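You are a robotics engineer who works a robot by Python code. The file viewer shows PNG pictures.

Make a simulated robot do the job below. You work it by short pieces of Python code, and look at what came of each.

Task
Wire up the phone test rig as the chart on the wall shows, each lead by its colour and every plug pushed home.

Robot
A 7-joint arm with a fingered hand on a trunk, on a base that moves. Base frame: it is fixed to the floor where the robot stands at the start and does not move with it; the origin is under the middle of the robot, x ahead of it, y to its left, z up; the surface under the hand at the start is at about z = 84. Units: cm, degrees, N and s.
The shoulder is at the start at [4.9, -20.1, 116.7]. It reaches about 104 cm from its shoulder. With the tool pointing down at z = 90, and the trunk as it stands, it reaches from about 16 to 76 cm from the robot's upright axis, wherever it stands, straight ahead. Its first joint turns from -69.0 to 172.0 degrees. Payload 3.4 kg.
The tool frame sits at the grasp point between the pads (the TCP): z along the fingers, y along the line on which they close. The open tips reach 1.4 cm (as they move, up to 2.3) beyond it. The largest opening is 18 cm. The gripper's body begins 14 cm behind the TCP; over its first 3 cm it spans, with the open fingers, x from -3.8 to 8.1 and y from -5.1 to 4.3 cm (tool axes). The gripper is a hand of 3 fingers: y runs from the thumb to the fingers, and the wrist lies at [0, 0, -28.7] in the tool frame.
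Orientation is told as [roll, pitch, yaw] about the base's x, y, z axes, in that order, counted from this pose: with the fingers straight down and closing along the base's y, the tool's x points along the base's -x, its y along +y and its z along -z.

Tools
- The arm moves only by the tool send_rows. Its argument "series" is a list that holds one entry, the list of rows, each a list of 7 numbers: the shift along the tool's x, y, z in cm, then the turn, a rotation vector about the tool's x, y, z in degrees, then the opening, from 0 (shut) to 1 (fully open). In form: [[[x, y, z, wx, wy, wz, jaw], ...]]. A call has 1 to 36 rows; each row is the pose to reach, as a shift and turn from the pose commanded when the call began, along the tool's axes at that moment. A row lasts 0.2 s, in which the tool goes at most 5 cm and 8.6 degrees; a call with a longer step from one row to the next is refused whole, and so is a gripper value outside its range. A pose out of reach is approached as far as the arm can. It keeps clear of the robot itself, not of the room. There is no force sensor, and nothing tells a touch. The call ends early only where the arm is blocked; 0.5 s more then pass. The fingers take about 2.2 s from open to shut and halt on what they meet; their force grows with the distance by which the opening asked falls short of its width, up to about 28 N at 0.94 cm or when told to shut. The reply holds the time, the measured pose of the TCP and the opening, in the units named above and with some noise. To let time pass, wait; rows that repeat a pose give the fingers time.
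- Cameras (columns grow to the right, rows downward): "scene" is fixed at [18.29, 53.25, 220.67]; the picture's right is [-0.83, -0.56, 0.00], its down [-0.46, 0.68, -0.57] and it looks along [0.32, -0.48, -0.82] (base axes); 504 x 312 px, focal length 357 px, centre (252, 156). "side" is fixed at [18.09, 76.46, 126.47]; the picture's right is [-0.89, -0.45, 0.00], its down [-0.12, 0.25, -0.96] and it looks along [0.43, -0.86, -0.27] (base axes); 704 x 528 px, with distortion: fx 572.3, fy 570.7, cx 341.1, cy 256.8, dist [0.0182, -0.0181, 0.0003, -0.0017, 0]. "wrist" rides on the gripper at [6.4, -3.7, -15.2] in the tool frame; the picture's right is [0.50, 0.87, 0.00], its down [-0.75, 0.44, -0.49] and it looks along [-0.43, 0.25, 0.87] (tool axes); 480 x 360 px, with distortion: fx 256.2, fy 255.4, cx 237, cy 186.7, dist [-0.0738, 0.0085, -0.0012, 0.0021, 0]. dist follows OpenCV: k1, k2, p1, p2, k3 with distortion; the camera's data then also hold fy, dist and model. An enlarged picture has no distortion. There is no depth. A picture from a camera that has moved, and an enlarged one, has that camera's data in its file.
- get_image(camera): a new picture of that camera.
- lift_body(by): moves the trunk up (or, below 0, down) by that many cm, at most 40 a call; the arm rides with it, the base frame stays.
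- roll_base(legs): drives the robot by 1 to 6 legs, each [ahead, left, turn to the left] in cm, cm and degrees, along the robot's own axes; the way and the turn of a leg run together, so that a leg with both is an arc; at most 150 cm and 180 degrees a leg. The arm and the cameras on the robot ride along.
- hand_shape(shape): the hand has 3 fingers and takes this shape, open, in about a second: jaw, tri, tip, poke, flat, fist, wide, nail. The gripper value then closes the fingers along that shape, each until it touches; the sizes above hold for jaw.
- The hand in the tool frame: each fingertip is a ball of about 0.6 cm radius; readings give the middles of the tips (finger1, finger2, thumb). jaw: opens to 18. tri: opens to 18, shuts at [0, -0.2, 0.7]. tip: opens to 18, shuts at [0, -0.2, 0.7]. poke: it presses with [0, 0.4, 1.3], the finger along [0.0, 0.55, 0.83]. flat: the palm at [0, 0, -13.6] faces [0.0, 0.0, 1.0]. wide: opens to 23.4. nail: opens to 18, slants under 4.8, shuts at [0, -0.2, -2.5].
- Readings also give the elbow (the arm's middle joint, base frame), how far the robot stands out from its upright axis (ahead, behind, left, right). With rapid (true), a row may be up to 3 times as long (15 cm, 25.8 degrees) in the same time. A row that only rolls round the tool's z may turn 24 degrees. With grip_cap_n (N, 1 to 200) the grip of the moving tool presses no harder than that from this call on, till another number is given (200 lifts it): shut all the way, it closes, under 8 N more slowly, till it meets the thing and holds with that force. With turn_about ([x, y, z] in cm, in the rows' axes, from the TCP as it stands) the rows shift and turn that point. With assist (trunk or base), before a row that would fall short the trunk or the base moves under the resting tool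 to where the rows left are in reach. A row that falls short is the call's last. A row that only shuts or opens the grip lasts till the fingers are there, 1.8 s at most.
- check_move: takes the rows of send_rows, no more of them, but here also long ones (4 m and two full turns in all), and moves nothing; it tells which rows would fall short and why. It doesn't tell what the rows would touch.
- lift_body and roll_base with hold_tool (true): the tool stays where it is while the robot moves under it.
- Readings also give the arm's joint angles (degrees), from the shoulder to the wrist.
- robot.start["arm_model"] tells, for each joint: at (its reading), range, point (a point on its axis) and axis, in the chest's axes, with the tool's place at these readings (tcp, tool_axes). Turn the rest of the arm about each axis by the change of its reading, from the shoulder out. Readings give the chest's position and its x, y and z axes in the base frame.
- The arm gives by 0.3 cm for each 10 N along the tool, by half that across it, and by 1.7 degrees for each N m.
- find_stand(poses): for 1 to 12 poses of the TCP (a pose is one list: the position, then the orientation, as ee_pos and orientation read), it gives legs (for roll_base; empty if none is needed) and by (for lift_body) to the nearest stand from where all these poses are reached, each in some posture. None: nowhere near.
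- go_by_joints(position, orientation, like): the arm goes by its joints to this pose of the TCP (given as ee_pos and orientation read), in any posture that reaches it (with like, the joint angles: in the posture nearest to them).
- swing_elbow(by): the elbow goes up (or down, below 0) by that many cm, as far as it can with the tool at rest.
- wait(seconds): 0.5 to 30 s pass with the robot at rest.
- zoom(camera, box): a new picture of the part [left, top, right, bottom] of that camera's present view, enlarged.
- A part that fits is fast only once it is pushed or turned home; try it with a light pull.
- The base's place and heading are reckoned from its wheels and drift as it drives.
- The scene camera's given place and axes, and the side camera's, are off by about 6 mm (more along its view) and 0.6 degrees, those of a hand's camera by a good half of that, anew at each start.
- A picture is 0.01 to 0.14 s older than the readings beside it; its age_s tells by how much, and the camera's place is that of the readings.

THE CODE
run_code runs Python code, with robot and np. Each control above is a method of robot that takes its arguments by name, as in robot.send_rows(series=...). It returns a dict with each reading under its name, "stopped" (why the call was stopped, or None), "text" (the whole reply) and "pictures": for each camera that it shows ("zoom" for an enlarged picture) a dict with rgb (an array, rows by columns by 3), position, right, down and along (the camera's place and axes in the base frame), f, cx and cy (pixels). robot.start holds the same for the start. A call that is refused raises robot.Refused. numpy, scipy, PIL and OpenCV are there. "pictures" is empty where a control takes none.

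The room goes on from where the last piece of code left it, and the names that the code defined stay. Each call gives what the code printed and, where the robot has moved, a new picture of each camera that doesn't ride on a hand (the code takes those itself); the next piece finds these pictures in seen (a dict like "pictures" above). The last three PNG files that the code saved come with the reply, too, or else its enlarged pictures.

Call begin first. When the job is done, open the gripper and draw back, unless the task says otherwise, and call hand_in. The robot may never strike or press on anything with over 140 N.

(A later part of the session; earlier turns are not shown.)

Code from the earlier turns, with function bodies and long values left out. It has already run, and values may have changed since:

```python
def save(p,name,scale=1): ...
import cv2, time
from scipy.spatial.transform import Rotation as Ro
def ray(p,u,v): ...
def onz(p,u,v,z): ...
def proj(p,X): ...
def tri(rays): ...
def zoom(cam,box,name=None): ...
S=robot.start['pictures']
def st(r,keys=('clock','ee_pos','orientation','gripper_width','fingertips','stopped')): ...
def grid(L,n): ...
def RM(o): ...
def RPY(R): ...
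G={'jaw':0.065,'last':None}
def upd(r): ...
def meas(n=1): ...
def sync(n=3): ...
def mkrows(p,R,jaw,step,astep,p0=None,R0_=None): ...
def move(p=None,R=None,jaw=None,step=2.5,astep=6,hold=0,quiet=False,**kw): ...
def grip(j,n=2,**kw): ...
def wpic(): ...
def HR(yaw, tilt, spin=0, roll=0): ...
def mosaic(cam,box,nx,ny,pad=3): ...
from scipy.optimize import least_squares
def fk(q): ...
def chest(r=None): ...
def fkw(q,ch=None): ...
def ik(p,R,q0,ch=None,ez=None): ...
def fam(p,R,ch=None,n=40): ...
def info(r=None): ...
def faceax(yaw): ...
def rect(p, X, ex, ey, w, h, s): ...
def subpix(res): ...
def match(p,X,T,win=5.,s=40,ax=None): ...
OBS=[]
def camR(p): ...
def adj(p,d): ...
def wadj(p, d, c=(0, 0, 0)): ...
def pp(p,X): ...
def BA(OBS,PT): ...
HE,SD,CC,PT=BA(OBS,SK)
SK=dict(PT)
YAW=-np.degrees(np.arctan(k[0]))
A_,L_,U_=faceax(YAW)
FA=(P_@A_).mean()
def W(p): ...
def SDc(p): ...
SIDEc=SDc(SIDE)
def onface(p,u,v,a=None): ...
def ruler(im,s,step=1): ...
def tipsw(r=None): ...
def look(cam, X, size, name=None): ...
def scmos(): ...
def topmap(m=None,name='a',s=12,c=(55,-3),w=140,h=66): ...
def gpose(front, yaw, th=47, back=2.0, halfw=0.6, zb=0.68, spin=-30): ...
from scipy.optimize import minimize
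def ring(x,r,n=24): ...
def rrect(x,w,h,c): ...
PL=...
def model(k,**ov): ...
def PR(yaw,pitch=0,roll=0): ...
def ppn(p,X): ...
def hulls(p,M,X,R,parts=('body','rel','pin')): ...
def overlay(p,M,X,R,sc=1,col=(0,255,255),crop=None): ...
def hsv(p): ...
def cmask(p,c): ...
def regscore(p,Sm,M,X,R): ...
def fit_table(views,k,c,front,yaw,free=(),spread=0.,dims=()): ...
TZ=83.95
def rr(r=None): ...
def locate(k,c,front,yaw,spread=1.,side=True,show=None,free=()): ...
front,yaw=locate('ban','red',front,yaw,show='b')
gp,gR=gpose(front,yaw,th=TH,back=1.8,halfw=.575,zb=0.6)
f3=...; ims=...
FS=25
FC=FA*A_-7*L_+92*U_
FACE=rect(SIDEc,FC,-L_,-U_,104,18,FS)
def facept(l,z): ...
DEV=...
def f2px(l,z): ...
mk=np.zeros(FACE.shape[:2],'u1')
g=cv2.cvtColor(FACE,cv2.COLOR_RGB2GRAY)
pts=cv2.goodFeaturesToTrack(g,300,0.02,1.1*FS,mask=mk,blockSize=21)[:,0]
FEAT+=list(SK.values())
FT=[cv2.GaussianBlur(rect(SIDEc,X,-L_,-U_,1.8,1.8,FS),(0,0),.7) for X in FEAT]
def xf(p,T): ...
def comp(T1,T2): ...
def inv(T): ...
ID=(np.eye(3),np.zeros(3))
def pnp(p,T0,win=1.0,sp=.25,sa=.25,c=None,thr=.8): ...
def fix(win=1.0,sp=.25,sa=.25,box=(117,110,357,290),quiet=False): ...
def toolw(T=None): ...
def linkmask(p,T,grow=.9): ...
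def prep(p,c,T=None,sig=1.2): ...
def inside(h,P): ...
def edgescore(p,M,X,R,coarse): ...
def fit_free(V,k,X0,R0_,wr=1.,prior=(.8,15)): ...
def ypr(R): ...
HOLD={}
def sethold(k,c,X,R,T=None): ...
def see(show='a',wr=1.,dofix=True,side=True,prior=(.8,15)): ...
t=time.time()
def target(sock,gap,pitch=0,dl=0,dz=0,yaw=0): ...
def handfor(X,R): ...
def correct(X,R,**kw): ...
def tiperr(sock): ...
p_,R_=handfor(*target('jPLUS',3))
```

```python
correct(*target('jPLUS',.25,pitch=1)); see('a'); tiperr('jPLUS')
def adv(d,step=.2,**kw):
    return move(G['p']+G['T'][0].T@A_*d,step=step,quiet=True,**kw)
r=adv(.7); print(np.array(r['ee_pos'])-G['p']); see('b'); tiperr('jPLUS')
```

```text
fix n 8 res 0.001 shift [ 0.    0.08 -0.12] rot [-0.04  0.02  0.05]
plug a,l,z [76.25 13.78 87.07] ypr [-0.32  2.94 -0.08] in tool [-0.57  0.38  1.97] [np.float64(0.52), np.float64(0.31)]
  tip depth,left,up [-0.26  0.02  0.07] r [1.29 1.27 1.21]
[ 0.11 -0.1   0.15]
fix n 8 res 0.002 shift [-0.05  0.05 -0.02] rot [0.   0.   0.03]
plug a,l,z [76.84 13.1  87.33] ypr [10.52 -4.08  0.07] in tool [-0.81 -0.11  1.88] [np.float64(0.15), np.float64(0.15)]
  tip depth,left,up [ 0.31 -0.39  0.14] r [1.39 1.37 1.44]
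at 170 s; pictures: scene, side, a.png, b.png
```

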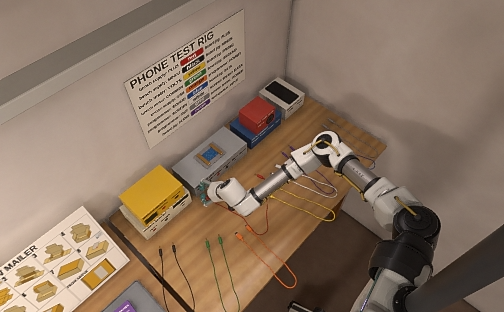

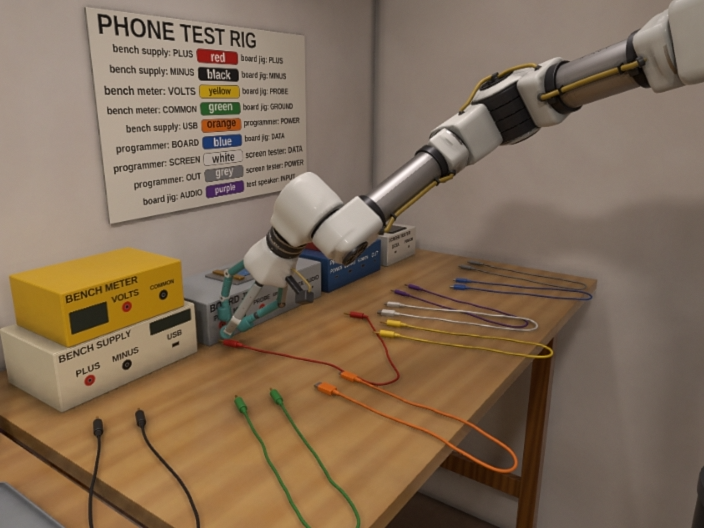

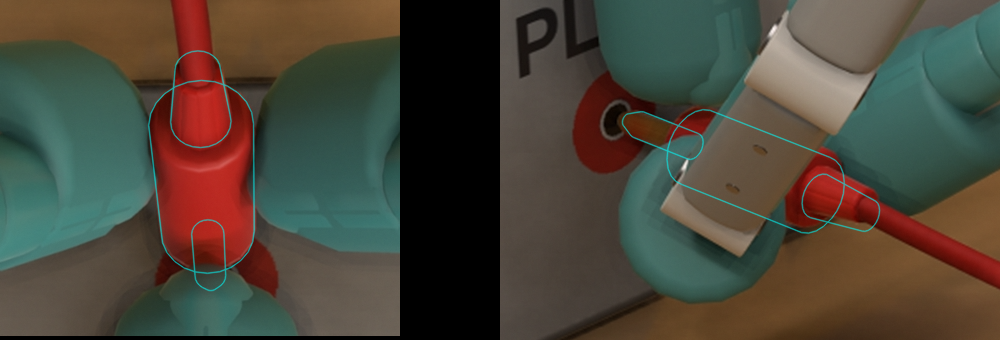

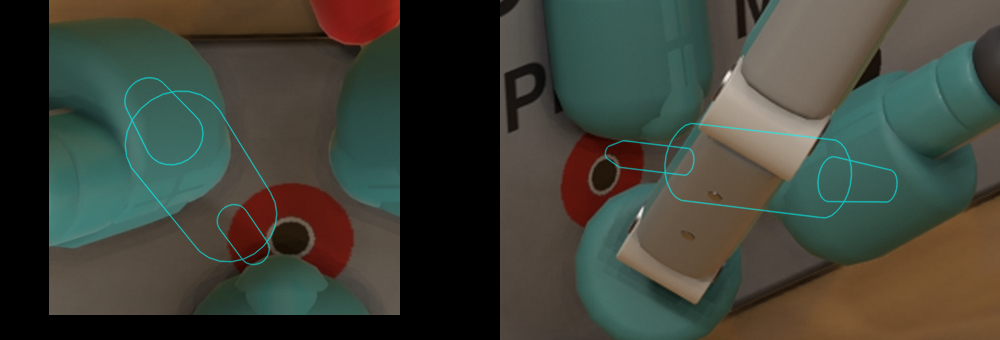

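```python
grip(0.125)
move(G['p']-A_*3+[0,0,3],HR(YAW,50,-30))
f0=onz(SDc(S['side']),226,341,84.5); print(f0)
front,yaw=locate('ban','red',f0,YAW,spread=1.5,show='a')
```

```text
at [73.25  2.71 91.25] [ 31.3 -41.5 -50.8] err [-0.12 -0.09 -0.03] [ 0.29 -0.26  0.04] w 2.3
[77.81  2.79 84.5 ]
plug [77.88  3.03 84.53] 2.8 score 1.04 {}
at 172 s; pictures: scene, side, a.png
```

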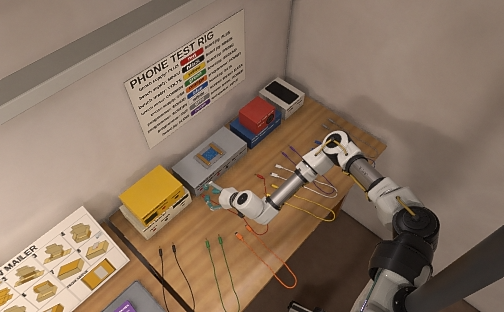

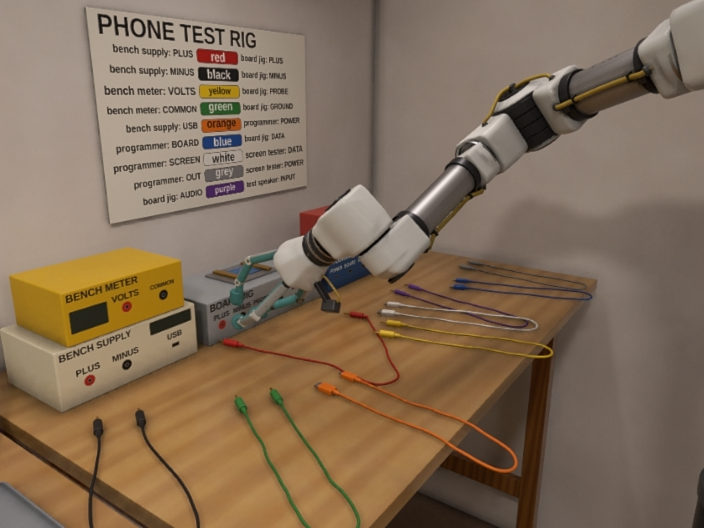

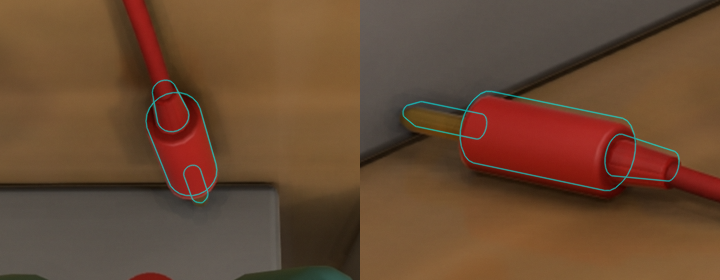

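```python
G['T']=(np.eye(3),np.array([-.01,.08,-.09])); TZ=83.87
def tor(X): Ti=inv(G['T']); return Ti[0]@np.array(X)+Ti[1]
def wmove(X,R,**kw): return move(tor(X),G['T'][0].T@R,**kw)
def wlook(X,size,T=None):
    T=T or G['T']; Ti=inv(T); return xf(look('wrist',Ti[0]@np.array(X)+Ti[1],size),T)
def locate(k,c,front,yaw,spread=1.,side=True,show=None,free=(),dims=(),dofix=False):
    mid=np.array(front)-faceax(yaw)[0]*1.5
    T=fix()[0] if dofix else G['T']
    V=[wlook(mid,10+2*spread,T)]+([look('side',mid,10+2*spread)] if side else [])
    X,yw,R,sc,ex,M=fit_table(V,k,c,np.array(front),yaw,spread=spread,free=free,dims=dims); print('plug',X,'(a,l %.1f %.1f)'%(X@A_,X@L_),round(yw,1),'score',round(sc,2),{a:round(float(b),2) for a,b in ex.items()})
    if show: save(grid([overlay(v,M,X,R,1,crop=(360,280)) for v in V],2),show+'.png')
    return X,yw
def hw(k): return PL[k].get('d',PL[k].get('w'))/2
def jfor(r): return 2*(r-.6)/18
def descend(k,front,yaw,th=50,back=2.0,clear=.22,press=.05,verbose=True):
    ro=(hw(k)+.6+clear)/.866; rs=(hw(k)+.6)/.866
    gp,gR=gpose(front,yaw,th=th,back=back,halfw=hw(k),zb=.6+(ro-rs)/2*np.sin(np.radians(th)))
    grip(jfor(ro+.25)); wmove(gp+[0,0,2.5],gR,quiet=True,step=1.5); grip(jfor(ro)); E=[]
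    for dz in(1.3,1.,.7):
        r=wmove(gp+[0,0,dz],gR,quiet=True,step=.6); E.append(np.array(r['ee_pos'])-G['p'])
    e=np.mean(E,0); r=wmove(gp-e+[0,0,-press],gR,quiet=True,step=.25)
    if verbose: print('down: bias',e,'now',np.array(r['ee_pos'])-G['p']-e,'balls',(tipsw()[:,2]+G['T'][1][2]-TZ),rr())
    return gp-e,gR
front,yaw=locate('ban','red',front,yaw,spread=0,dofix=True,free=('z',))
gp,gR=descend('ban',front,yaw)
r=grip(0.075,3); print(r['gripper_width'],rr(),tipsw()[:,2]+G['T'][1][2]-TZ)
ims=[]
for d in [[0,0,.4],[0,0,1],[-1,0,2],[-2.5,0,3]]:
    r=wmove(gp+d,gR,step=.4,quiet=True); print(d,r['gripper_width'],rr())
    ims.append(wlook(front+d+np.array([-1.5,0,0]),6)['rgb'][30:330,60:420])
save(grid(ims,4),'a.png')
```

```text
fix n 8 res 0.005 shift [-0.05  0.16 -0.08] rot [-0.11  0.05 -0.14]
plug [77.77  3.17 84.51] (a,l 76.4 14.7) 2.9 score 1.11 {'z': 0.06}
down: bias [ 0.14 -0.07 -0.02] now [ 0.1  -0.03  0.3 ] balls [0.85 2.72 0.93] [1.6  1.65 1.48]
1.18 [0.95 0.44 0.9 ] [1.46 1.84 1.07]
[0, 0, 0.4] 1.15 [1.07 1.02 0.97]
[0, 0, 1] 1.21 [1.26 1.28 1.31]
[-1, 0, 2] 1.31 [1.26 1.28 1.31]
[-2.5, 0, 3] 1.31 [1.26 1.28 1.31]
at 184 s; pictures: scene, side, a.png
```

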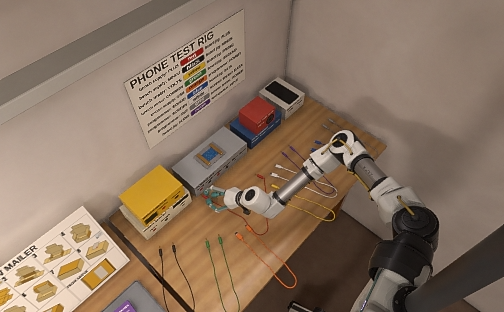

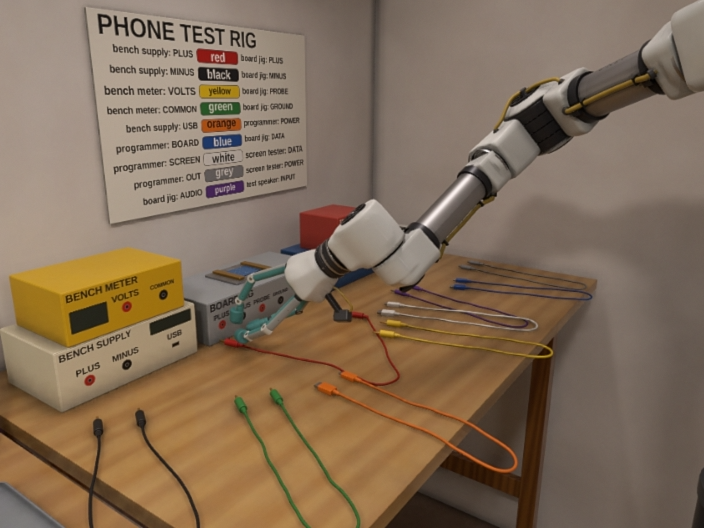

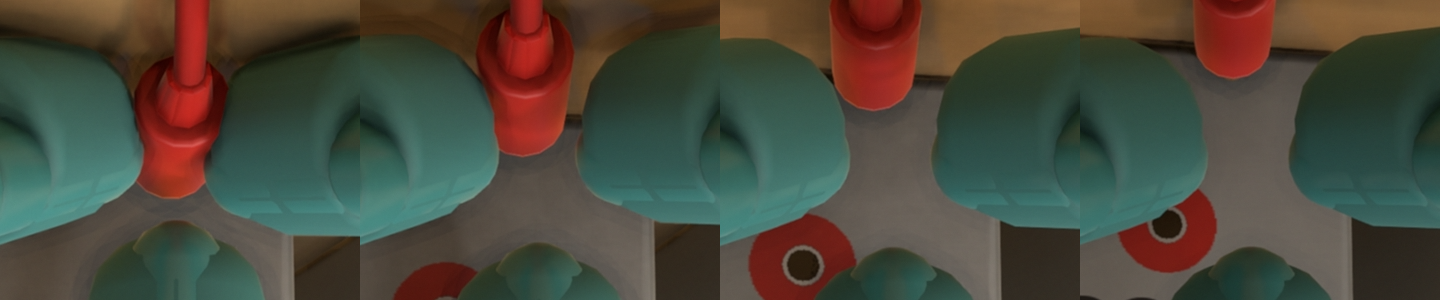

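```python
def balls(): return (tipsw()[:,2]+G['T'][1][2]-TZ).round(2)
def descend(k,c,front,yaw,th=50,back=2.0,clear=.35,press=.1,verbose=True):
    ro=(hw(k)+.6+clear)/.866; rs=(hw(k)+.6)/.866; zb=.6+(ro-rs)/2*np.sin(np.radians(th))
    gp,gR=gpose(front,yaw,th=th,back=back,halfw=hw(k),zb=zb)
    if abs(G['jaw']-jfor(ro))>1e-4: grip(jfor(ro),grip_cap_n=200)
    wmove(gp+[0,0,2.6],gR,quiet=True,step=1.5); r=wmove(gp+[0,0,1.5],gR,quiet=True,step=.6); e=np.array(r['ee_pos'])-G['p']
    a,l,u=faceax(yaw); V=[wlook(front-a*1.5,6)]
    X,yw,R,sc,ex,M=fit_table(V,k,c,front,yaw); d=(X-R[:,0]*back)-(front-a*back)
    off=l*(d@l+(-e)@l)-a*(e@a); G['pre']=overlay(V[0],M,X,R,1,crop=(360,300))
    if verbose: print('centre: lateral %.2f axial %.2f yaw %.1f sc %.2f'%(d@l,d@a,yw-yaw,sc),'bias',e)
    gp=gp+off
    for dz in(.8,.35,-press):
        r=wmove(gp+[0,0,dz],gR,quiet=True,step=.25)
        if verbose: print(' ',dz,np.array(r['ee_pos'])-G['p'],'balls',balls(),rr())
    return gp,gR
def wv(X,size=6): return wlook(X,size)['rgb'][30:330,60:420]
wmove(gp+[-1,0,4.5],gR)
front,yaw=locate('ban','red',front,yaw,spread=.5,dofix=True)
gp,gR=descend('ban','red',front,yaw,th=52)
ims=[G['pre'],wv(front-[1.5,0,0])]
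r=grip(0.07,3,grip_cap_n=4); print(r['gripper_width'],rr(),balls()); ims.append(wv(front-[1.5,0,0]))
for d in [[0,0,.4],[-.3,0,1],[-2.5,0,3]]:
    r=wmove(gp+d,gR,step=.4,quiet=True); print(d,r['gripper_width'],rr())
    ims.append(wv(front+d+np.array([-1.5,0,0])))
save(grid(ims,3),'a.png')
```

```text
at [74.6   3.09 90.21] [ 31.1 -41.5 -39.1] err [0.05 0.04 0.07] [ 0.22 -0.1   0.18] w 1.31
fix n 5 res 0.003 shift [-0.07  0.05 -0.07] rot [ 0.    0.   -0.03]
plug [77.66  3.02 84.45] (a,l 76.3 14.6) 1.6 score 1.05 {}
centre: lateral 0.14 axial -0.10 yaw -0.1 sc 1.02 bias [ 0.12 -0.06 -0.06]
  0.8 [ 0.17 -0.03  0.03] balls [1.21 3.49 1.41] [1.84 1.74 1.78]
  0.35 [-0.    0.11  0.02] balls [0.75 3.03 0.95] [1.84 1.74 1.78]
  -0.1 [ 0.17 -0.04  0.22] balls [0.49 2.78 0.76] [1.84 1.74 1.66]
1.34 [1.14 0.64 1.18] [1.02 1.99 1.01]
[0, 0, 0.4] 1.2 [1.23 1.04 1.31]
[-0.3, 0, 1] 1.21 [1.27 1.04 1.31]
[-2.5, 0, 3] 1.21 [1.27 1.04 1.31]
at 196 s; pictures: scene, side, a.png
```

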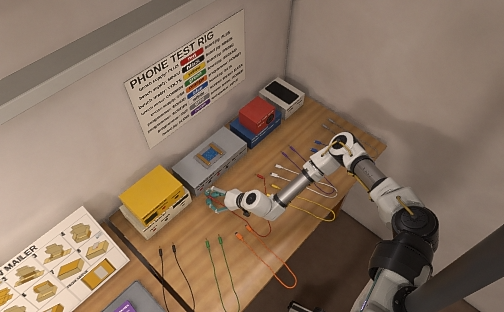

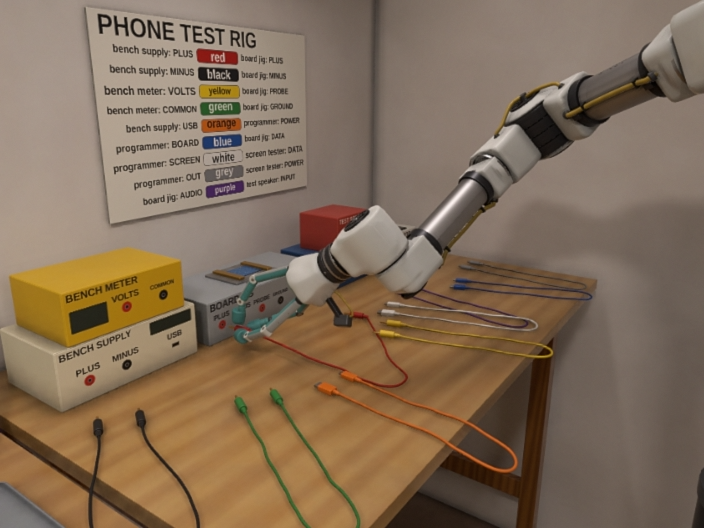

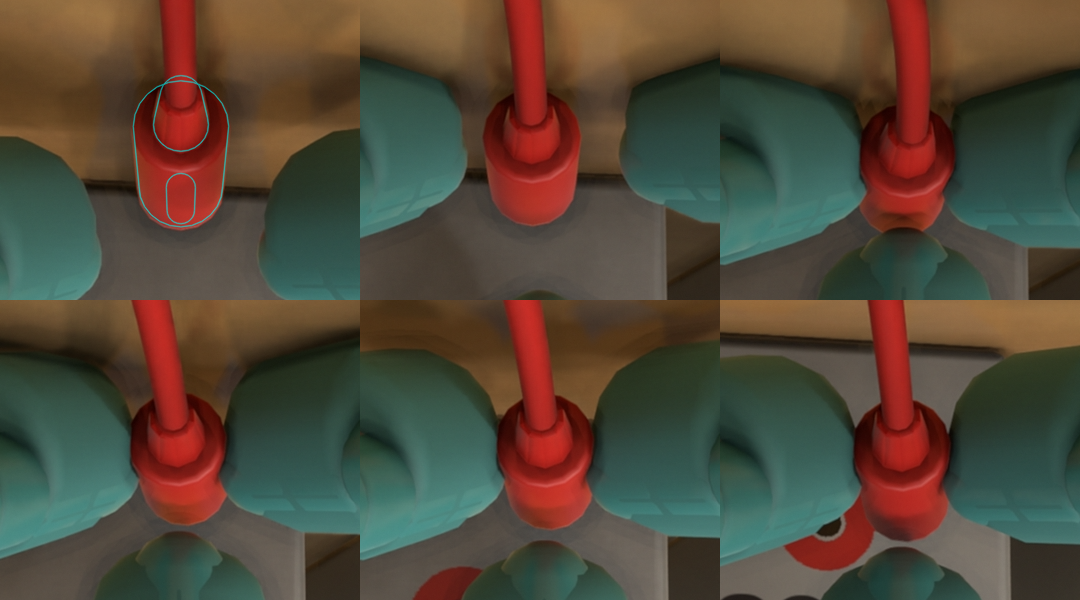

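```python
def gripgeo():
    t=np.array(G['last']['fingertips']); m=(t[0]+t[2])/2; R=HOLD['R']; lat=np.array([.5,.866,0]); up=np.cross(R[:,0],lat); up/=np.linalg.norm(up)
    th=np.degrees(np.arccos(np.clip(R[2,0],-1,1)))
    print('  pinch %.2f behind, %.2f above axis; top tip %.2f behind, %.2f above; lean %.1f'%(-(m-HOLD['X'])@R[:,0],(m-HOLD['X'])@up,-(t[1]-HOLD['X'])@R[:,0],(t[1]-HOLD['X'])@up,90-th))
sethold('ban','red',front+[-2.3,0,3.1],PR(yaw,0))
see('a'); gripgeo(); tiperr('jPLUS')
correct(*target('jPLUS',.8)); see('b'); gripgeo(); tiperr('jPLUS')
```

```text
fix n 7 res 0.001 shift [-0.06  0.03 -0.05] rot [ 0.01 -0.01 -0.02]
plug a,l,z [73.87 14.4  87.58] ypr [11.51  3.51 -0.03] in tool [-0.31  0.26  2.44] [np.float64(0.5), np.float64(0.59)]
  pinch 1.95 behind, 0.33 above axis; top tip 0.98 behind, 1.71 above; lean 48.8
  tip depth,left,up [-2.66  0.93  0.59] r [1.27 1.04 1.31]
fix n 7 res 0.001 shift [ 0.03 -0.04  0.02] rot [-0.07  0.    0.01]
plug a,l,z [75.72 13.78 87.15] ypr [ 0.52  1.32 -0.25] in tool [-0.43  0.41  2.45] [np.float64(0.45), np.float64(0.37)]
  pinch 2.05 behind, 0.25 above axis; top tip 1.06 behind, 1.61 above; lean 47.2
  tip depth,left,up [-0.78  0.04  0.1 ] r [1.34 1.04 1.31]
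at 197 s; pictures: scene, side, a.png, b.png
```

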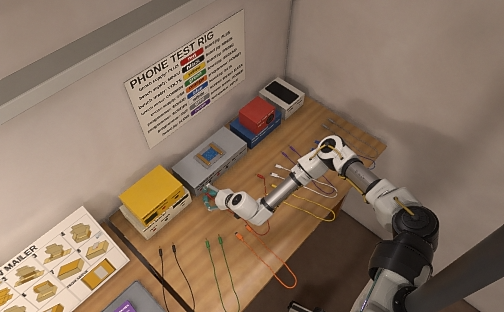

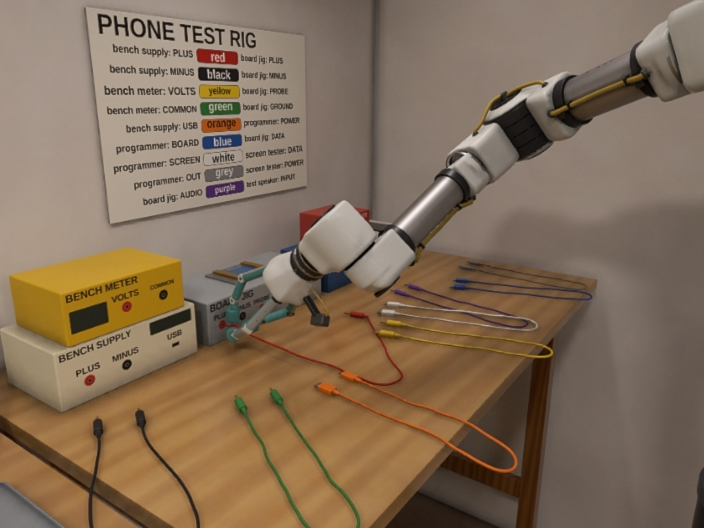

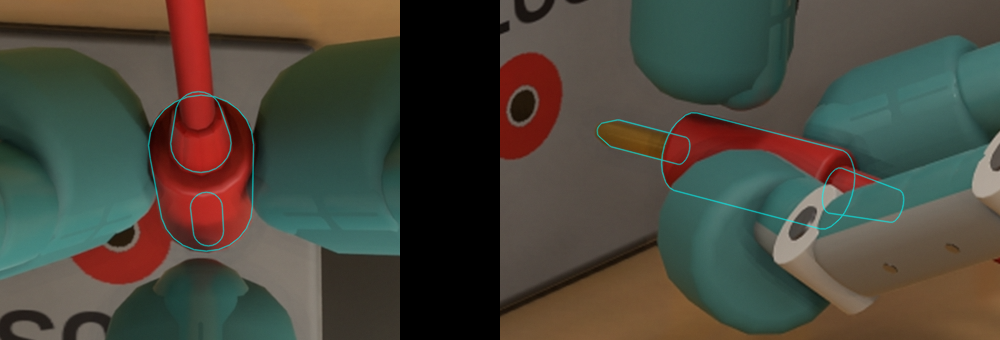

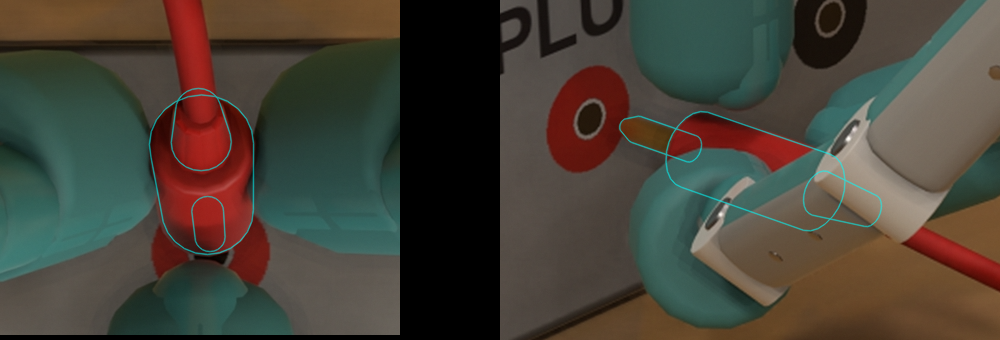

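```python
correct(*target('jPLUS',.3)); see('a'); tiperr('jPLUS')
r=adv(.8); print(np.array(r['ee_pos'])-G['p']); see('b'); tiperr('jPLUS'); gripgeo()
```

```text
fix n 7 res 0.002 shift [-0.01 -0.05  0.03] rot [-0.01 -0.    0.02]
plug a,l,z [76.45 13.9  87.13] ypr [2.37 3.28 0.2 ] in tool [-0.35  0.56  2.64] [np.float64(0.43), np.float64(0.3)]
  tip depth,left,up [-0.06  0.21  0.13] r [1.34 1.04 1.31]
[0.29 0.03 0.11]
fix n 6 res 0.001 shift [-0.01 -0.07 -0.02] rot [ 0.01 -0.   -0.  ]
plug a,l,z [76.67 13.86 86.89] ypr [ 2.02 12.08  0.33] in tool [0.12 0.13 2.19] [np.float64(0.61), np.float64(0.41)]
  tip depth,left,up [0.13 0.16 0.11] r [1.3  1.24 1.18]
  pinch 1.31 behind, 0.84 above axis; top tip -0.14 behind, 2.00 above; lean 35.2
at 200 s; pictures: scene, side, a.png, b.png
```

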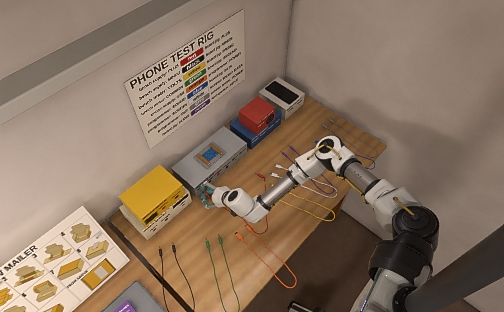

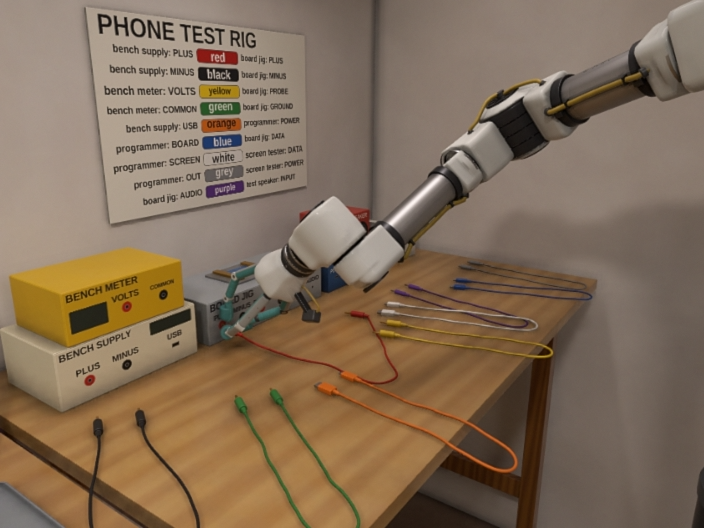

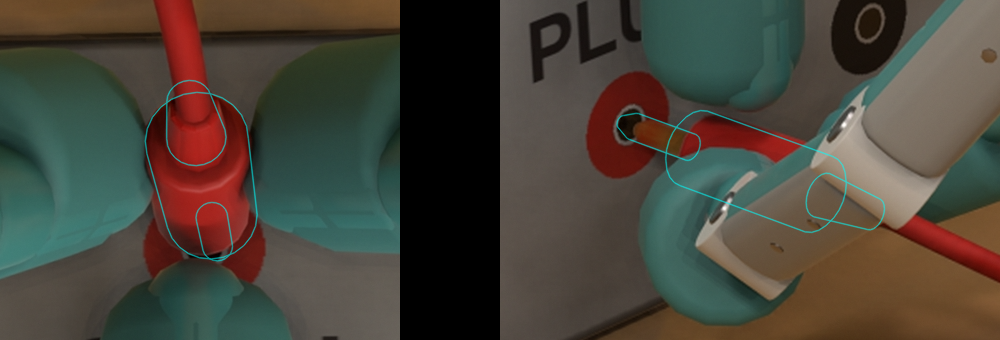

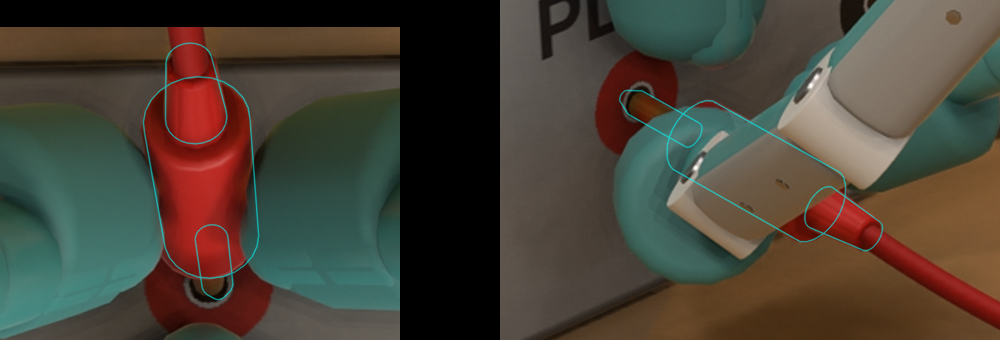

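```python
def airpose(X,R,th=55,back=1.9,below=.42,k=None):
    k=k or HOLD['k']; y,p,_=ypr(R); Rp=PR(y,p); Rh=Rp@HR(0,th,-30)
    rs=np.sqrt((hw(k)+.55)**2-(below**2 if 'd' in PL[k] else 0))/.866
    C=X+Rp@np.array([-back+rs/2*np.cos(np.radians(th)),0,-below+rs/2*np.sin(np.radians(th))])
    return C-.7*Rh[:,2],Rh
X,R=G['plug']; X=X-L_*.1
grip(0.125,grip_cap_n=200)
sethold('ban','red',X,R); X,R=see('b',wr=.3,prior=(.3,6)); tiperr('jPLUS')
```

```text
fix n 6 res 0.001 shift [ 0.01 -0.08 -0.02] rot [ 0.03 -0.   -0.02]
plug a,l,z [76.69 13.8  86.91] ypr [ 0.98 12.66  0.58] in tool [0.07 0.12 2.16] [np.float64(0.75), np.float64(0.42)]
  tip depth,left,up [0.15 0.07 0.14] r [1.76 1.69 1.78]
at 201 s; pictures: scene, side, b.png
```

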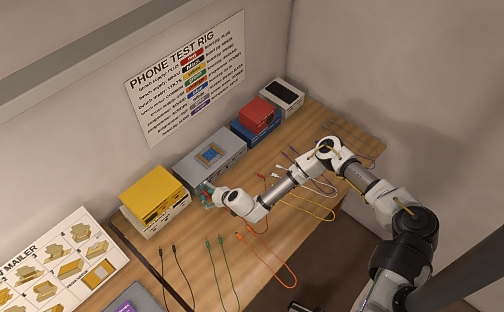

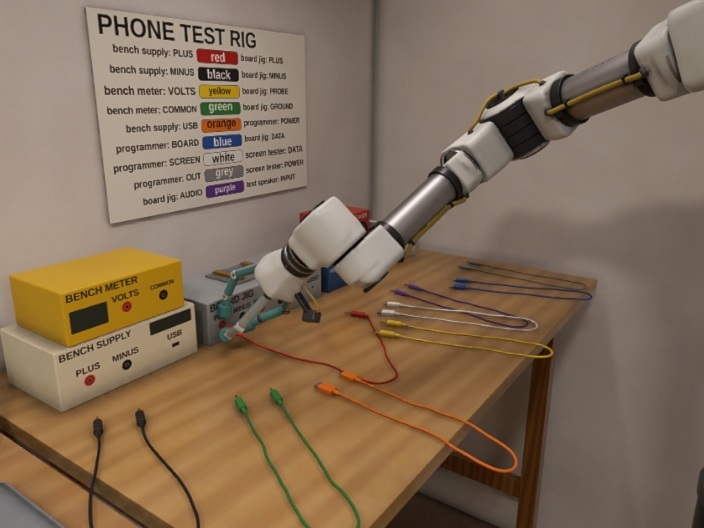

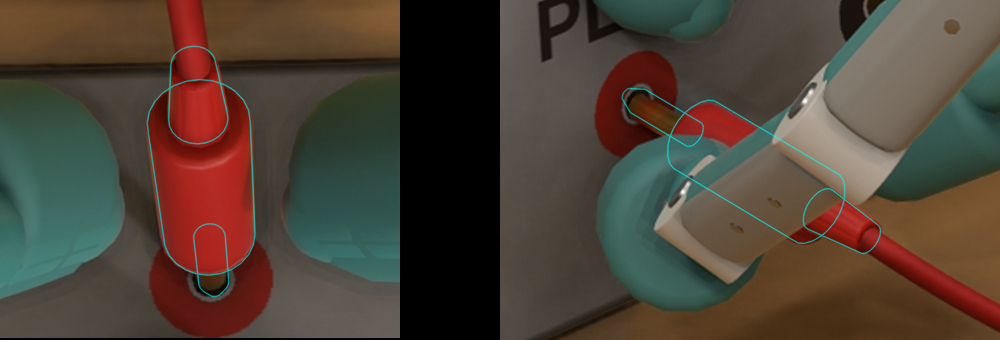

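```python
X,R=G['plug']; p_,R_=airpose(X,R,th=48,back=2.0,below=.42)
def rel_to(p_,R_,T=None,**kw):
    # go to a world pose of the tool by a relative move from the pose last fixed by sight
    p0,R0_=toolw(T or G['Tn']); Tt=G['T'][0].T
    return move(G['p']+Tt@(p_-p0),Tt@R_@R0_.T@Tt.T@G['R'],**{'step':.5,'astep':3,'quiet':True,**kw})
r=rel_to(p_,R_); info()
a=wv(X-R[:,0]*1.5)
r=grip(0.0,3,grip_cap_n=10); print(r['gripper_width'],rr())
sethold('ban','red',X,R); X,R=see('b',wr=.3,prior=(.3,8)); tiperr('jPLUS'); gripgeo(); save(a,'a.png')
```

```text
[62.3, 35.4, -112.0, 86.7, -10.1, -59.8, 57.8] el [32.75, -20.28, 118.43] out [75.8, 27.7, 26.9, 48.8] base [1.45, 19.92, 0.2] ch [2.58, 19.33, 135.21]
0.33 [0.7  0.46 0.88]
fix n 7 res 0.002 shift [-0.05  0.1  -0.08] rot [-0.06  0.01  0.05]
plug a,l,z [76.73 13.86 86.99] ypr [ 1.68 11.24  0.39] in tool [-1.2   0.7   2.12] [np.float64(0.0), np.float64(0.2)]
  tip depth,left,up [0.19 0.15 0.18] r [0.7  0.46 0.88]
  pinch 2.18 behind, -0.50 above axis; top tip 1.72 behind, 0.25 above; lean 49.2
at 204 s; pictures: scene, side, b.png, a.png
```

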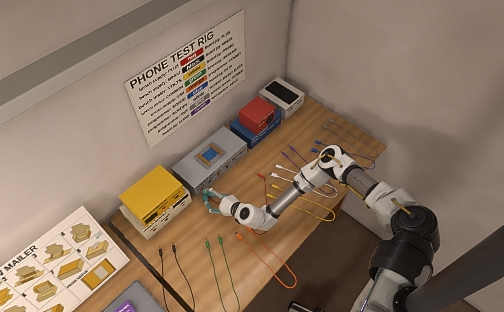

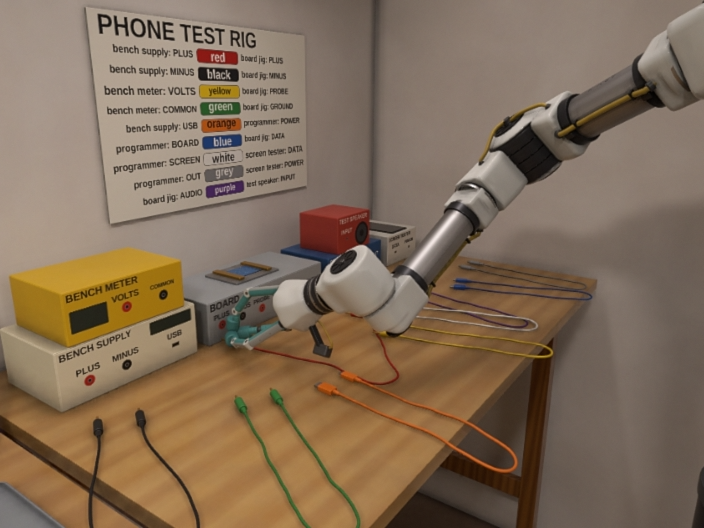

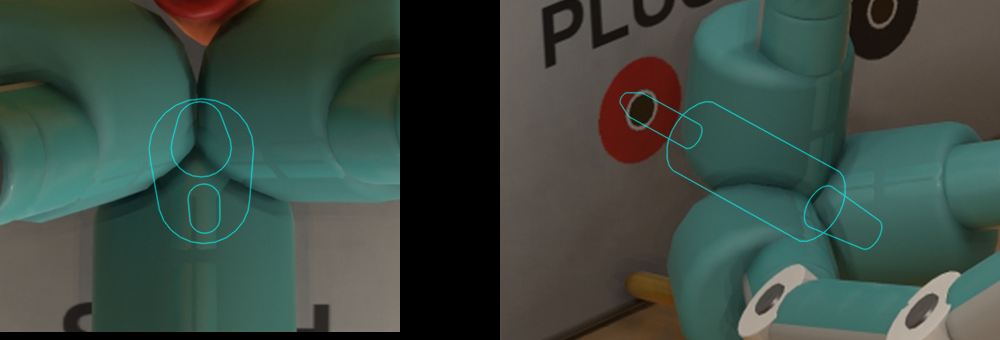

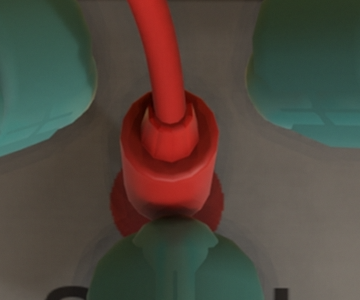

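```python
grip(0.13,grip_cap_n=200)
move(G['p']-A_*2+[0,0,3],HR(YAW,52,-30))
def balloverlay(p,T=None,tips=None):
    c,R=toolw(T); im=p['rgb'].copy()
    for t in (np.array(G['last']['fingertips']) if tips is None else tips):
        X=c+R@t; uv=ppn(p,X[None])[0]; cv2.circle(im,tuple((uv*16).astype(int).tolist()),int(16*.6*p['f']/((X-p['position'])@p['along'])),(255,255,0),1,cv2.LINE_AA,4)
    return im
def nomtips(r): return np.array([[.866*r,.5*r,.7],[-.866*r,.5*r,.7],[0,-r,.7]])
T,_=fix(); c,R=toolw(T); r0=.6+9*.13
a=wlook(c+R[:,2]*.7,7,T); b=look('side',c+R[:,2]*.7,9); print(G['last']['fingertips'])
save(grid([cv2.resize(balloverlay(a,T,nomtips(r0)),None,fx=1.45,fy=1.45),balloverlay(b,T,nomtips(r0))],2),'a.png')
```

```text
at [73.37  2.82 89.88] [ 32.5 -42.9 -51.5] err [-0.1  -0.03  0.01] [0.05 0.15 0.16] w 2.34
fix n 8 res 0.002 shift [ 0.05 -0.07 -0.04] rot [-0.06  0.01  0.01]
[[1.62, 0.89, 0.72], [-1.47, 0.87, 0.7], [0.08, -1.82, 0.68]]
at 206 s; pictures: scene, side, a.png
```

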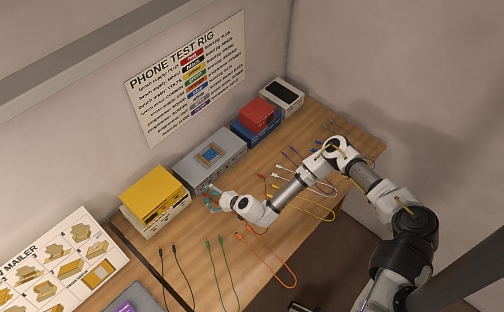

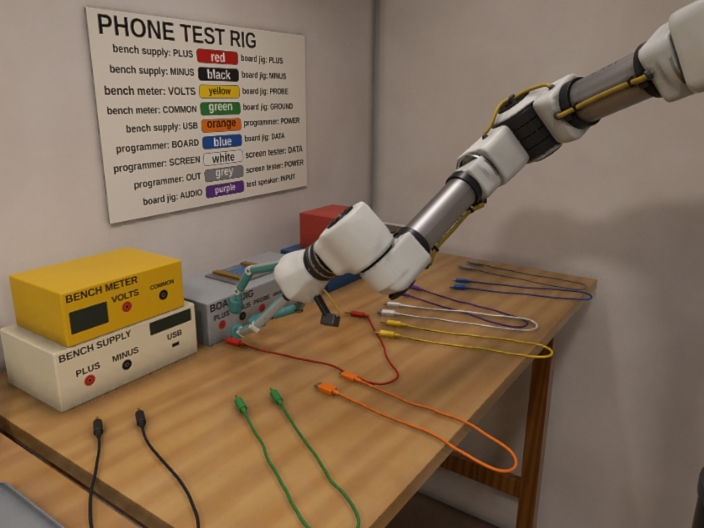

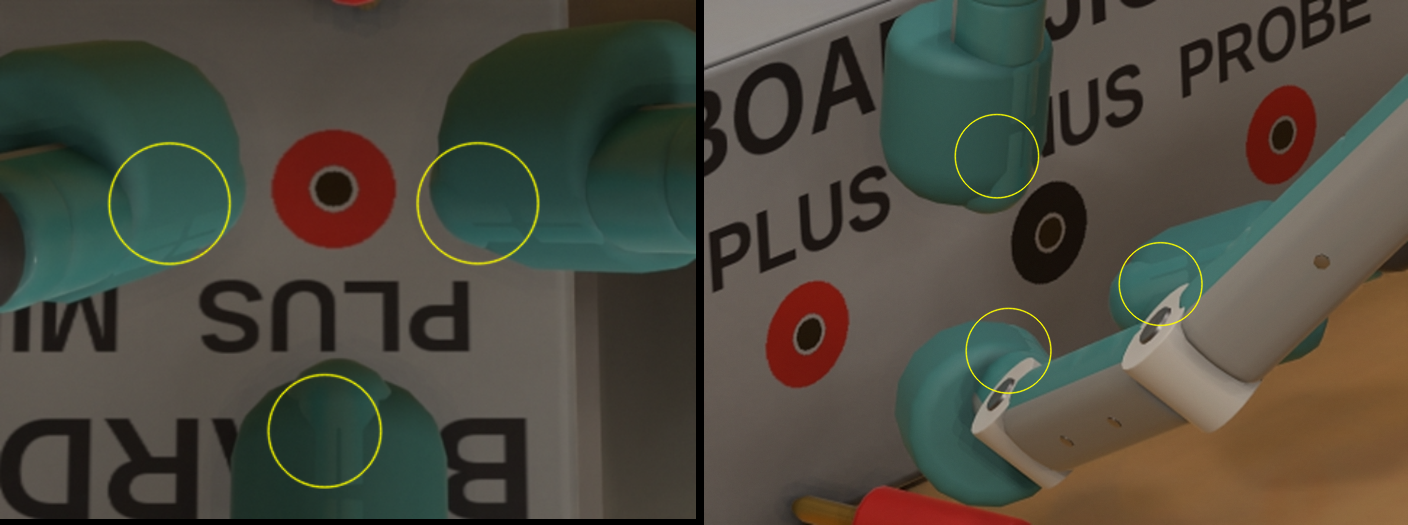

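```python
HE=HE+np.array([-.14,.16,-.07,0,0,0])
T,_=fix(); G['T']=(np.eye(3),np.array([.08,.16,-.2]))
_prep=prep
def prep(p,c,T=None,sig=1.2):
    out=_prep(p,c,T,sig)
    if T is not None:
        H,W_=out['Sm'].shape; uu,vv=np.meshgrid(np.arange(W_),np.arange(H)); d=((uu-p['cx'])/p['f'])[...,None]*p['right']+((vv-p['cy'])/p['f'])[...,None]*p['down']+p['along']
        Y=p['position']+d*((FA-p['position']@A_)/(d@A_))[...,None]; x,y=f2px(Y@L_,Y@U_)
        bg=cv2.remap(FACE,x.astype('f4'),y.astype('f4'),cv2.INTER_CUBIC)
        g=lambda im:(lambda b:np.dstack([cv2.Sobel(b,-1,1,0,scale=1/8),cv2.Sobel(b,-1,0,1,scale=1/8)]))(cv2.GaussianBlur(np.sqrt(im.astype('f4')+4)*16,(0,0),2.))
        a,b=g(bg),g(p['rgb']); bl=lambda v:cv2.GaussianBlur(v,(0,0),2.5)
        aa,bb,ab=bl((a*a).sum(2)),bl((b*b).sum(2)),bl((a*b).sum(2))
        isbg=(ab/np.sqrt(aa*bb+1e-6)>.75)&(aa>3)&(Y@U_>TZ-.2)     # edges that belong to the device face
        out['vis']=out['vis']*(1-cv2.GaussianBlur(isbg.astype('f4'),(0,0),1))
    return out
f0=onz(SDc(S['side']),228,340,84.45)
front,yaw=locate('ban','red',f0,0,spread=1,dofix=True,show='b')
gp,gR=descend('ban','red',front,yaw,th=52,back=2.1,clear=.3,press=.15)
ims=[wv(front-[1.5,0,0])]
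r=grip(0.078,3,grip_cap_n=3); print(r['gripper_width'],rr(),balls()); ims.append(wv(front-[1.5,0,0]))
r=wmove(gp+[0,0,.6],gR,step=.25,quiet=True); print(r['gripper_width'],rr()); ims.append(wv(front+[-1.5,0,.5]))
r=grip(0.058,3,grip_cap_n=12); print(r['gripper_width'],rr()); ims.append(wv(front+[-1.5,0,.5]))
save(grid(ims,4),'a.png')
```

```text
fix n 8 res 0.002 shift [ 0.11  0.07 -0.2 ] rot [-0.06  0.03  0.02]
fix n 8 res 0.002 shift [ 0.11  0.07 -0.2 ] rot [-0.06  0.02  0.01]
plug [77.72  2.45 84.45] (a,l 76.5 14.0) -0.5 score 1.05 {}
centre: lateral 0.07 axial 0.01 yaw -0.7 sc 1.01 bias [ 0.08 -0.01  0.02]
  0.8 [ 0.16 -0.06 -0.07] balls [1.29 3.34 1.22] [1.84 1.71 1.83]
  0.35 [ 0.13 -0.1   0.01] balls [0.93 2.97 0.85] [1.84 1.71 1.83]
  -0.15 [ 0.18 -0.15  0.11] balls [0.52 2.58 0.5 ] [1.84 1.71 1.73]
1.49 [1.16 0.8  1.2 ] [0.79 1.83 0.71]
1.27 [1.21 1.29 1.38]
1.0 [1.1  0.48 1.12]
at 215 s; pictures: scene, side, b.png, a.png
```

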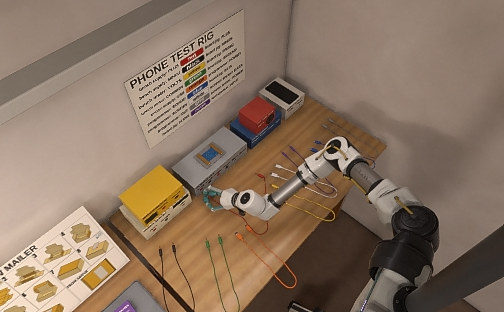

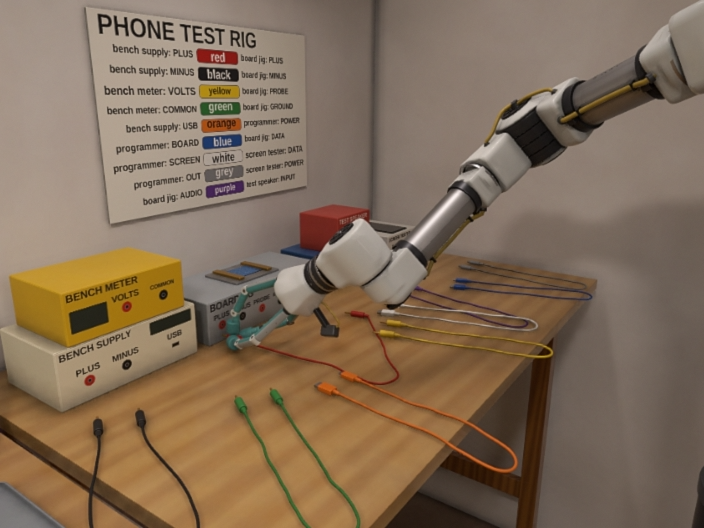

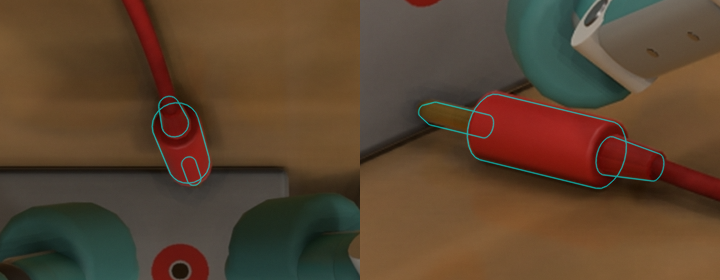

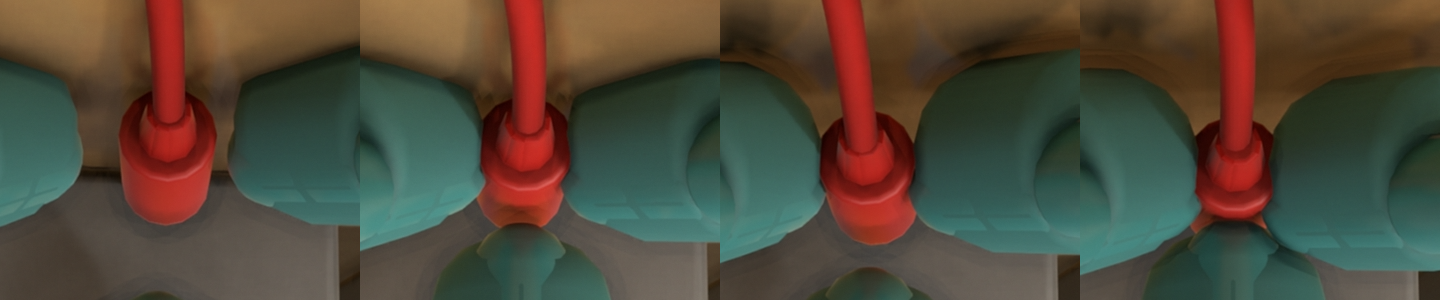

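```python
r=wmove(gp+[-1.5,0,3],gR,step=.4,quiet=True); print(r['gripper_width'],rr())
sethold('ban','red',front+[-1.3,0,2.7],PR(yaw,-8))
see('a'); gripgeo(); tiperr('jPLUS')
```

```text
1.18 [1.1  0.65 1.18]
fix n 6 res 0.002 shift [ 0.02  0.2  -0.19] rot [-0.09  0.01  0.01]
plug a,l,z [74.92 13.84 87.45] ypr [11.3   1.61  0.09] in tool [-0.52  0.25  2.36] [np.float64(0.25), np.float64(0.51)]
  pinch 1.96 behind, 0.16 above axis; top tip 1.31 behind, 1.19 above; lean 50.1
  tip depth,left,up [-1.62  0.36  0.41] r [1.1  0.65 1.18]
at 217 s; pictures: scene, side, a.png
```

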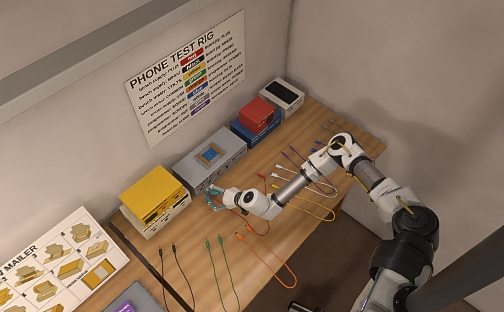

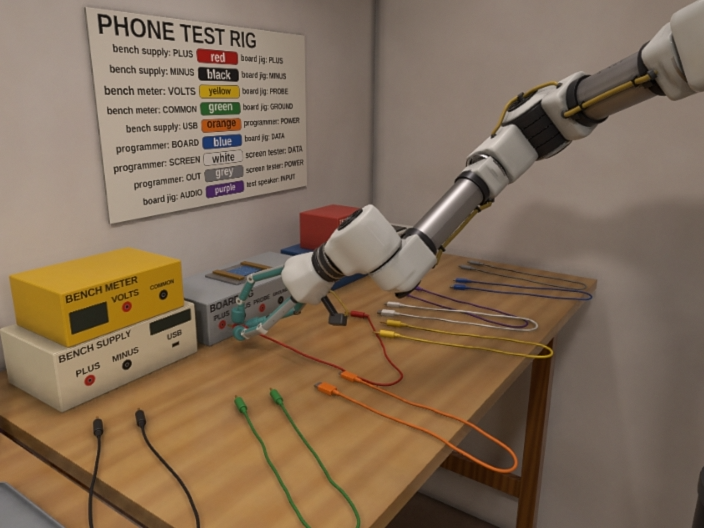

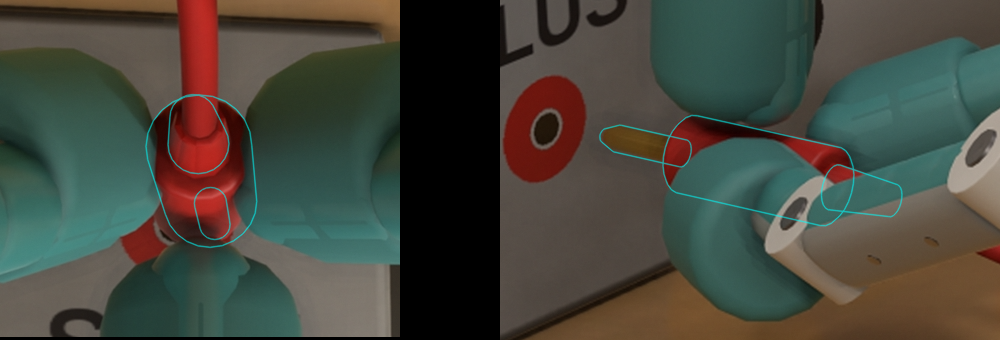

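```python
P0=dict(redR=('ban','red',(62.2,-9.5),-5),yelL=('ban','yellow',(53.7,-13),10),yelR=('ban','yellow',(54.5,-18),10),whA=('A','white',(57.8,-23.1),10),whC=('C','white',(58.7,-28.2),10),
 puL=('aud','purple',(60,-35.3),-17),puR=('aud','purple',(58.7,-40.4),-17),blA=('A','blue',(49.4,-45),10),blC=('C','blue',(50.2,-50),10),gyL=('bar','grey',(52,-61),-8),gyR=('bar','grey',(51.2,-66),-8),
 orA=('A','orange',(54.4,9.4),-10),orC=('C','orange',(53.2,4.5),-10),grL=('ban','green',(62.9,19),-40),grR=('ban','green',(59.5,15.2),-40),bkL=('ban','black',(75.7,32),-40),bkR=('ban','black',(72.5,27.8),-40))
def crop(p,X,size):
    uv=ppn(p,np.array(X)[None])[0]; w=int(size*p['f']/((X-p['position'])@p['along'])/2); x0,y0=int(uv[0])-w,int(uv[1])-w
    if x0<-w/2 or y0<-w/2 or x0+1.5*w>p['rgb'].shape[1] or y0+1.5*w>p['rgb'].shape[0] or w<10: return None
    x0=max(x0,0);y0=max(y0,0); q=dict(p); q['rgb']=p['rgb'][y0:y0+2*w,x0:x0+2*w]; q['cx']=p['cx']-x0; q['cy']=p['cy']-y0; return q
PP_={}; ims=[]
for n,(k,c,xy,yw) in P0.items():
    mid=np.r_[xy,84.4]; V=[crop(SIDEc,mid,9)]
    for i in CC:
        if i<0: continue
        q=crop(CC[i],mid,9)
        if q is not None and (mid-q['position'])@q['along']>8 and np.linalg.norm(mid-q['position'])<40 and (cmask(q,c)==0).mean()<.04 and (q['rgb'].sum(2)==0).mean()<.2: V.append(q)
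    V=V[:3]
    X,y,R,sc,ex,M=fit_table(V,k,c,mid+faceax(yw)[0]*1.3,yw,spread=1); PP_[n]=(k,c,X,y,V); print(n,len(V),X,'a,l %.1f %.1f'%(X@A_,X@L_),round(y,1),round(sc,2))
    if n in('yelL','whA','whC','puL','gyL','orA','orC','blA'): ims.append(overlay(V[0],M,X,R,2.5,crop=(440,200)))
save(grid(ims,3),'a.png')
```

```text
redR 3 [63.21 -9.55 84.45] a,l 63.9 -0.0 -6.2 1.13
yelL 1 [ 55.21 -13.12  84.45] a,l 56.5 -4.7 7.7 1.12
yelR 2 [ 55.9  -17.93  84.45] a,l 57.9 -9.4 8.5 0.96
whA 3 [ 59.1  -22.84  84.32] a,l 61.8 -13.8 11.2 1.05
whC 3 [ 60.03 -27.94  84.25] a,l 63.5 -18.7 11.3 1.07
puL 3 [ 61.32 -35.79  84.37] a,l 66.0 -26.2 -15.9 0.94
puR 3 [ 59.97 -40.82  84.37] a,l 65.4 -31.4 -16.7 0.97
blA 2 [ 50.82 -45.15  84.32] a,l 57.0 -37.1 10.9 0.96
blC 2 [ 51.81 -50.29  84.25] a,l 58.7 -42.0 10.5 0.98
gyL 1 [ 53.65 -61.74  84.4 ] a,l 62.3 -53.0 -9.7 0.9
gyR 1 [ 52.8  -66.95  84.4 ] a,l 62.2 -58.3 -10.7 0.89
orA 1 [55.3   9.12 84.32] a,l 53.3 17.3 -12.8 1.04
orC 1 [54.17  4.01 84.25] a,l 53.0 12.0 -12.5 1.12
grL 1 [63.61 18.24 84.45] a,l 60.2 27.5 -38.3 1.05
grR 1 [60.39 14.13 84.45] a,l 57.6 23.0 -38.4 1.05
bkL 1 [76.65 31.21 84.45] a,l 71.1 42.3 -38.9 0.8
bkR 1 [73.38 27.12 84.45] a,l 68.5 37.8 -38.8 0.81
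at 217 s; pictures: a.png
```

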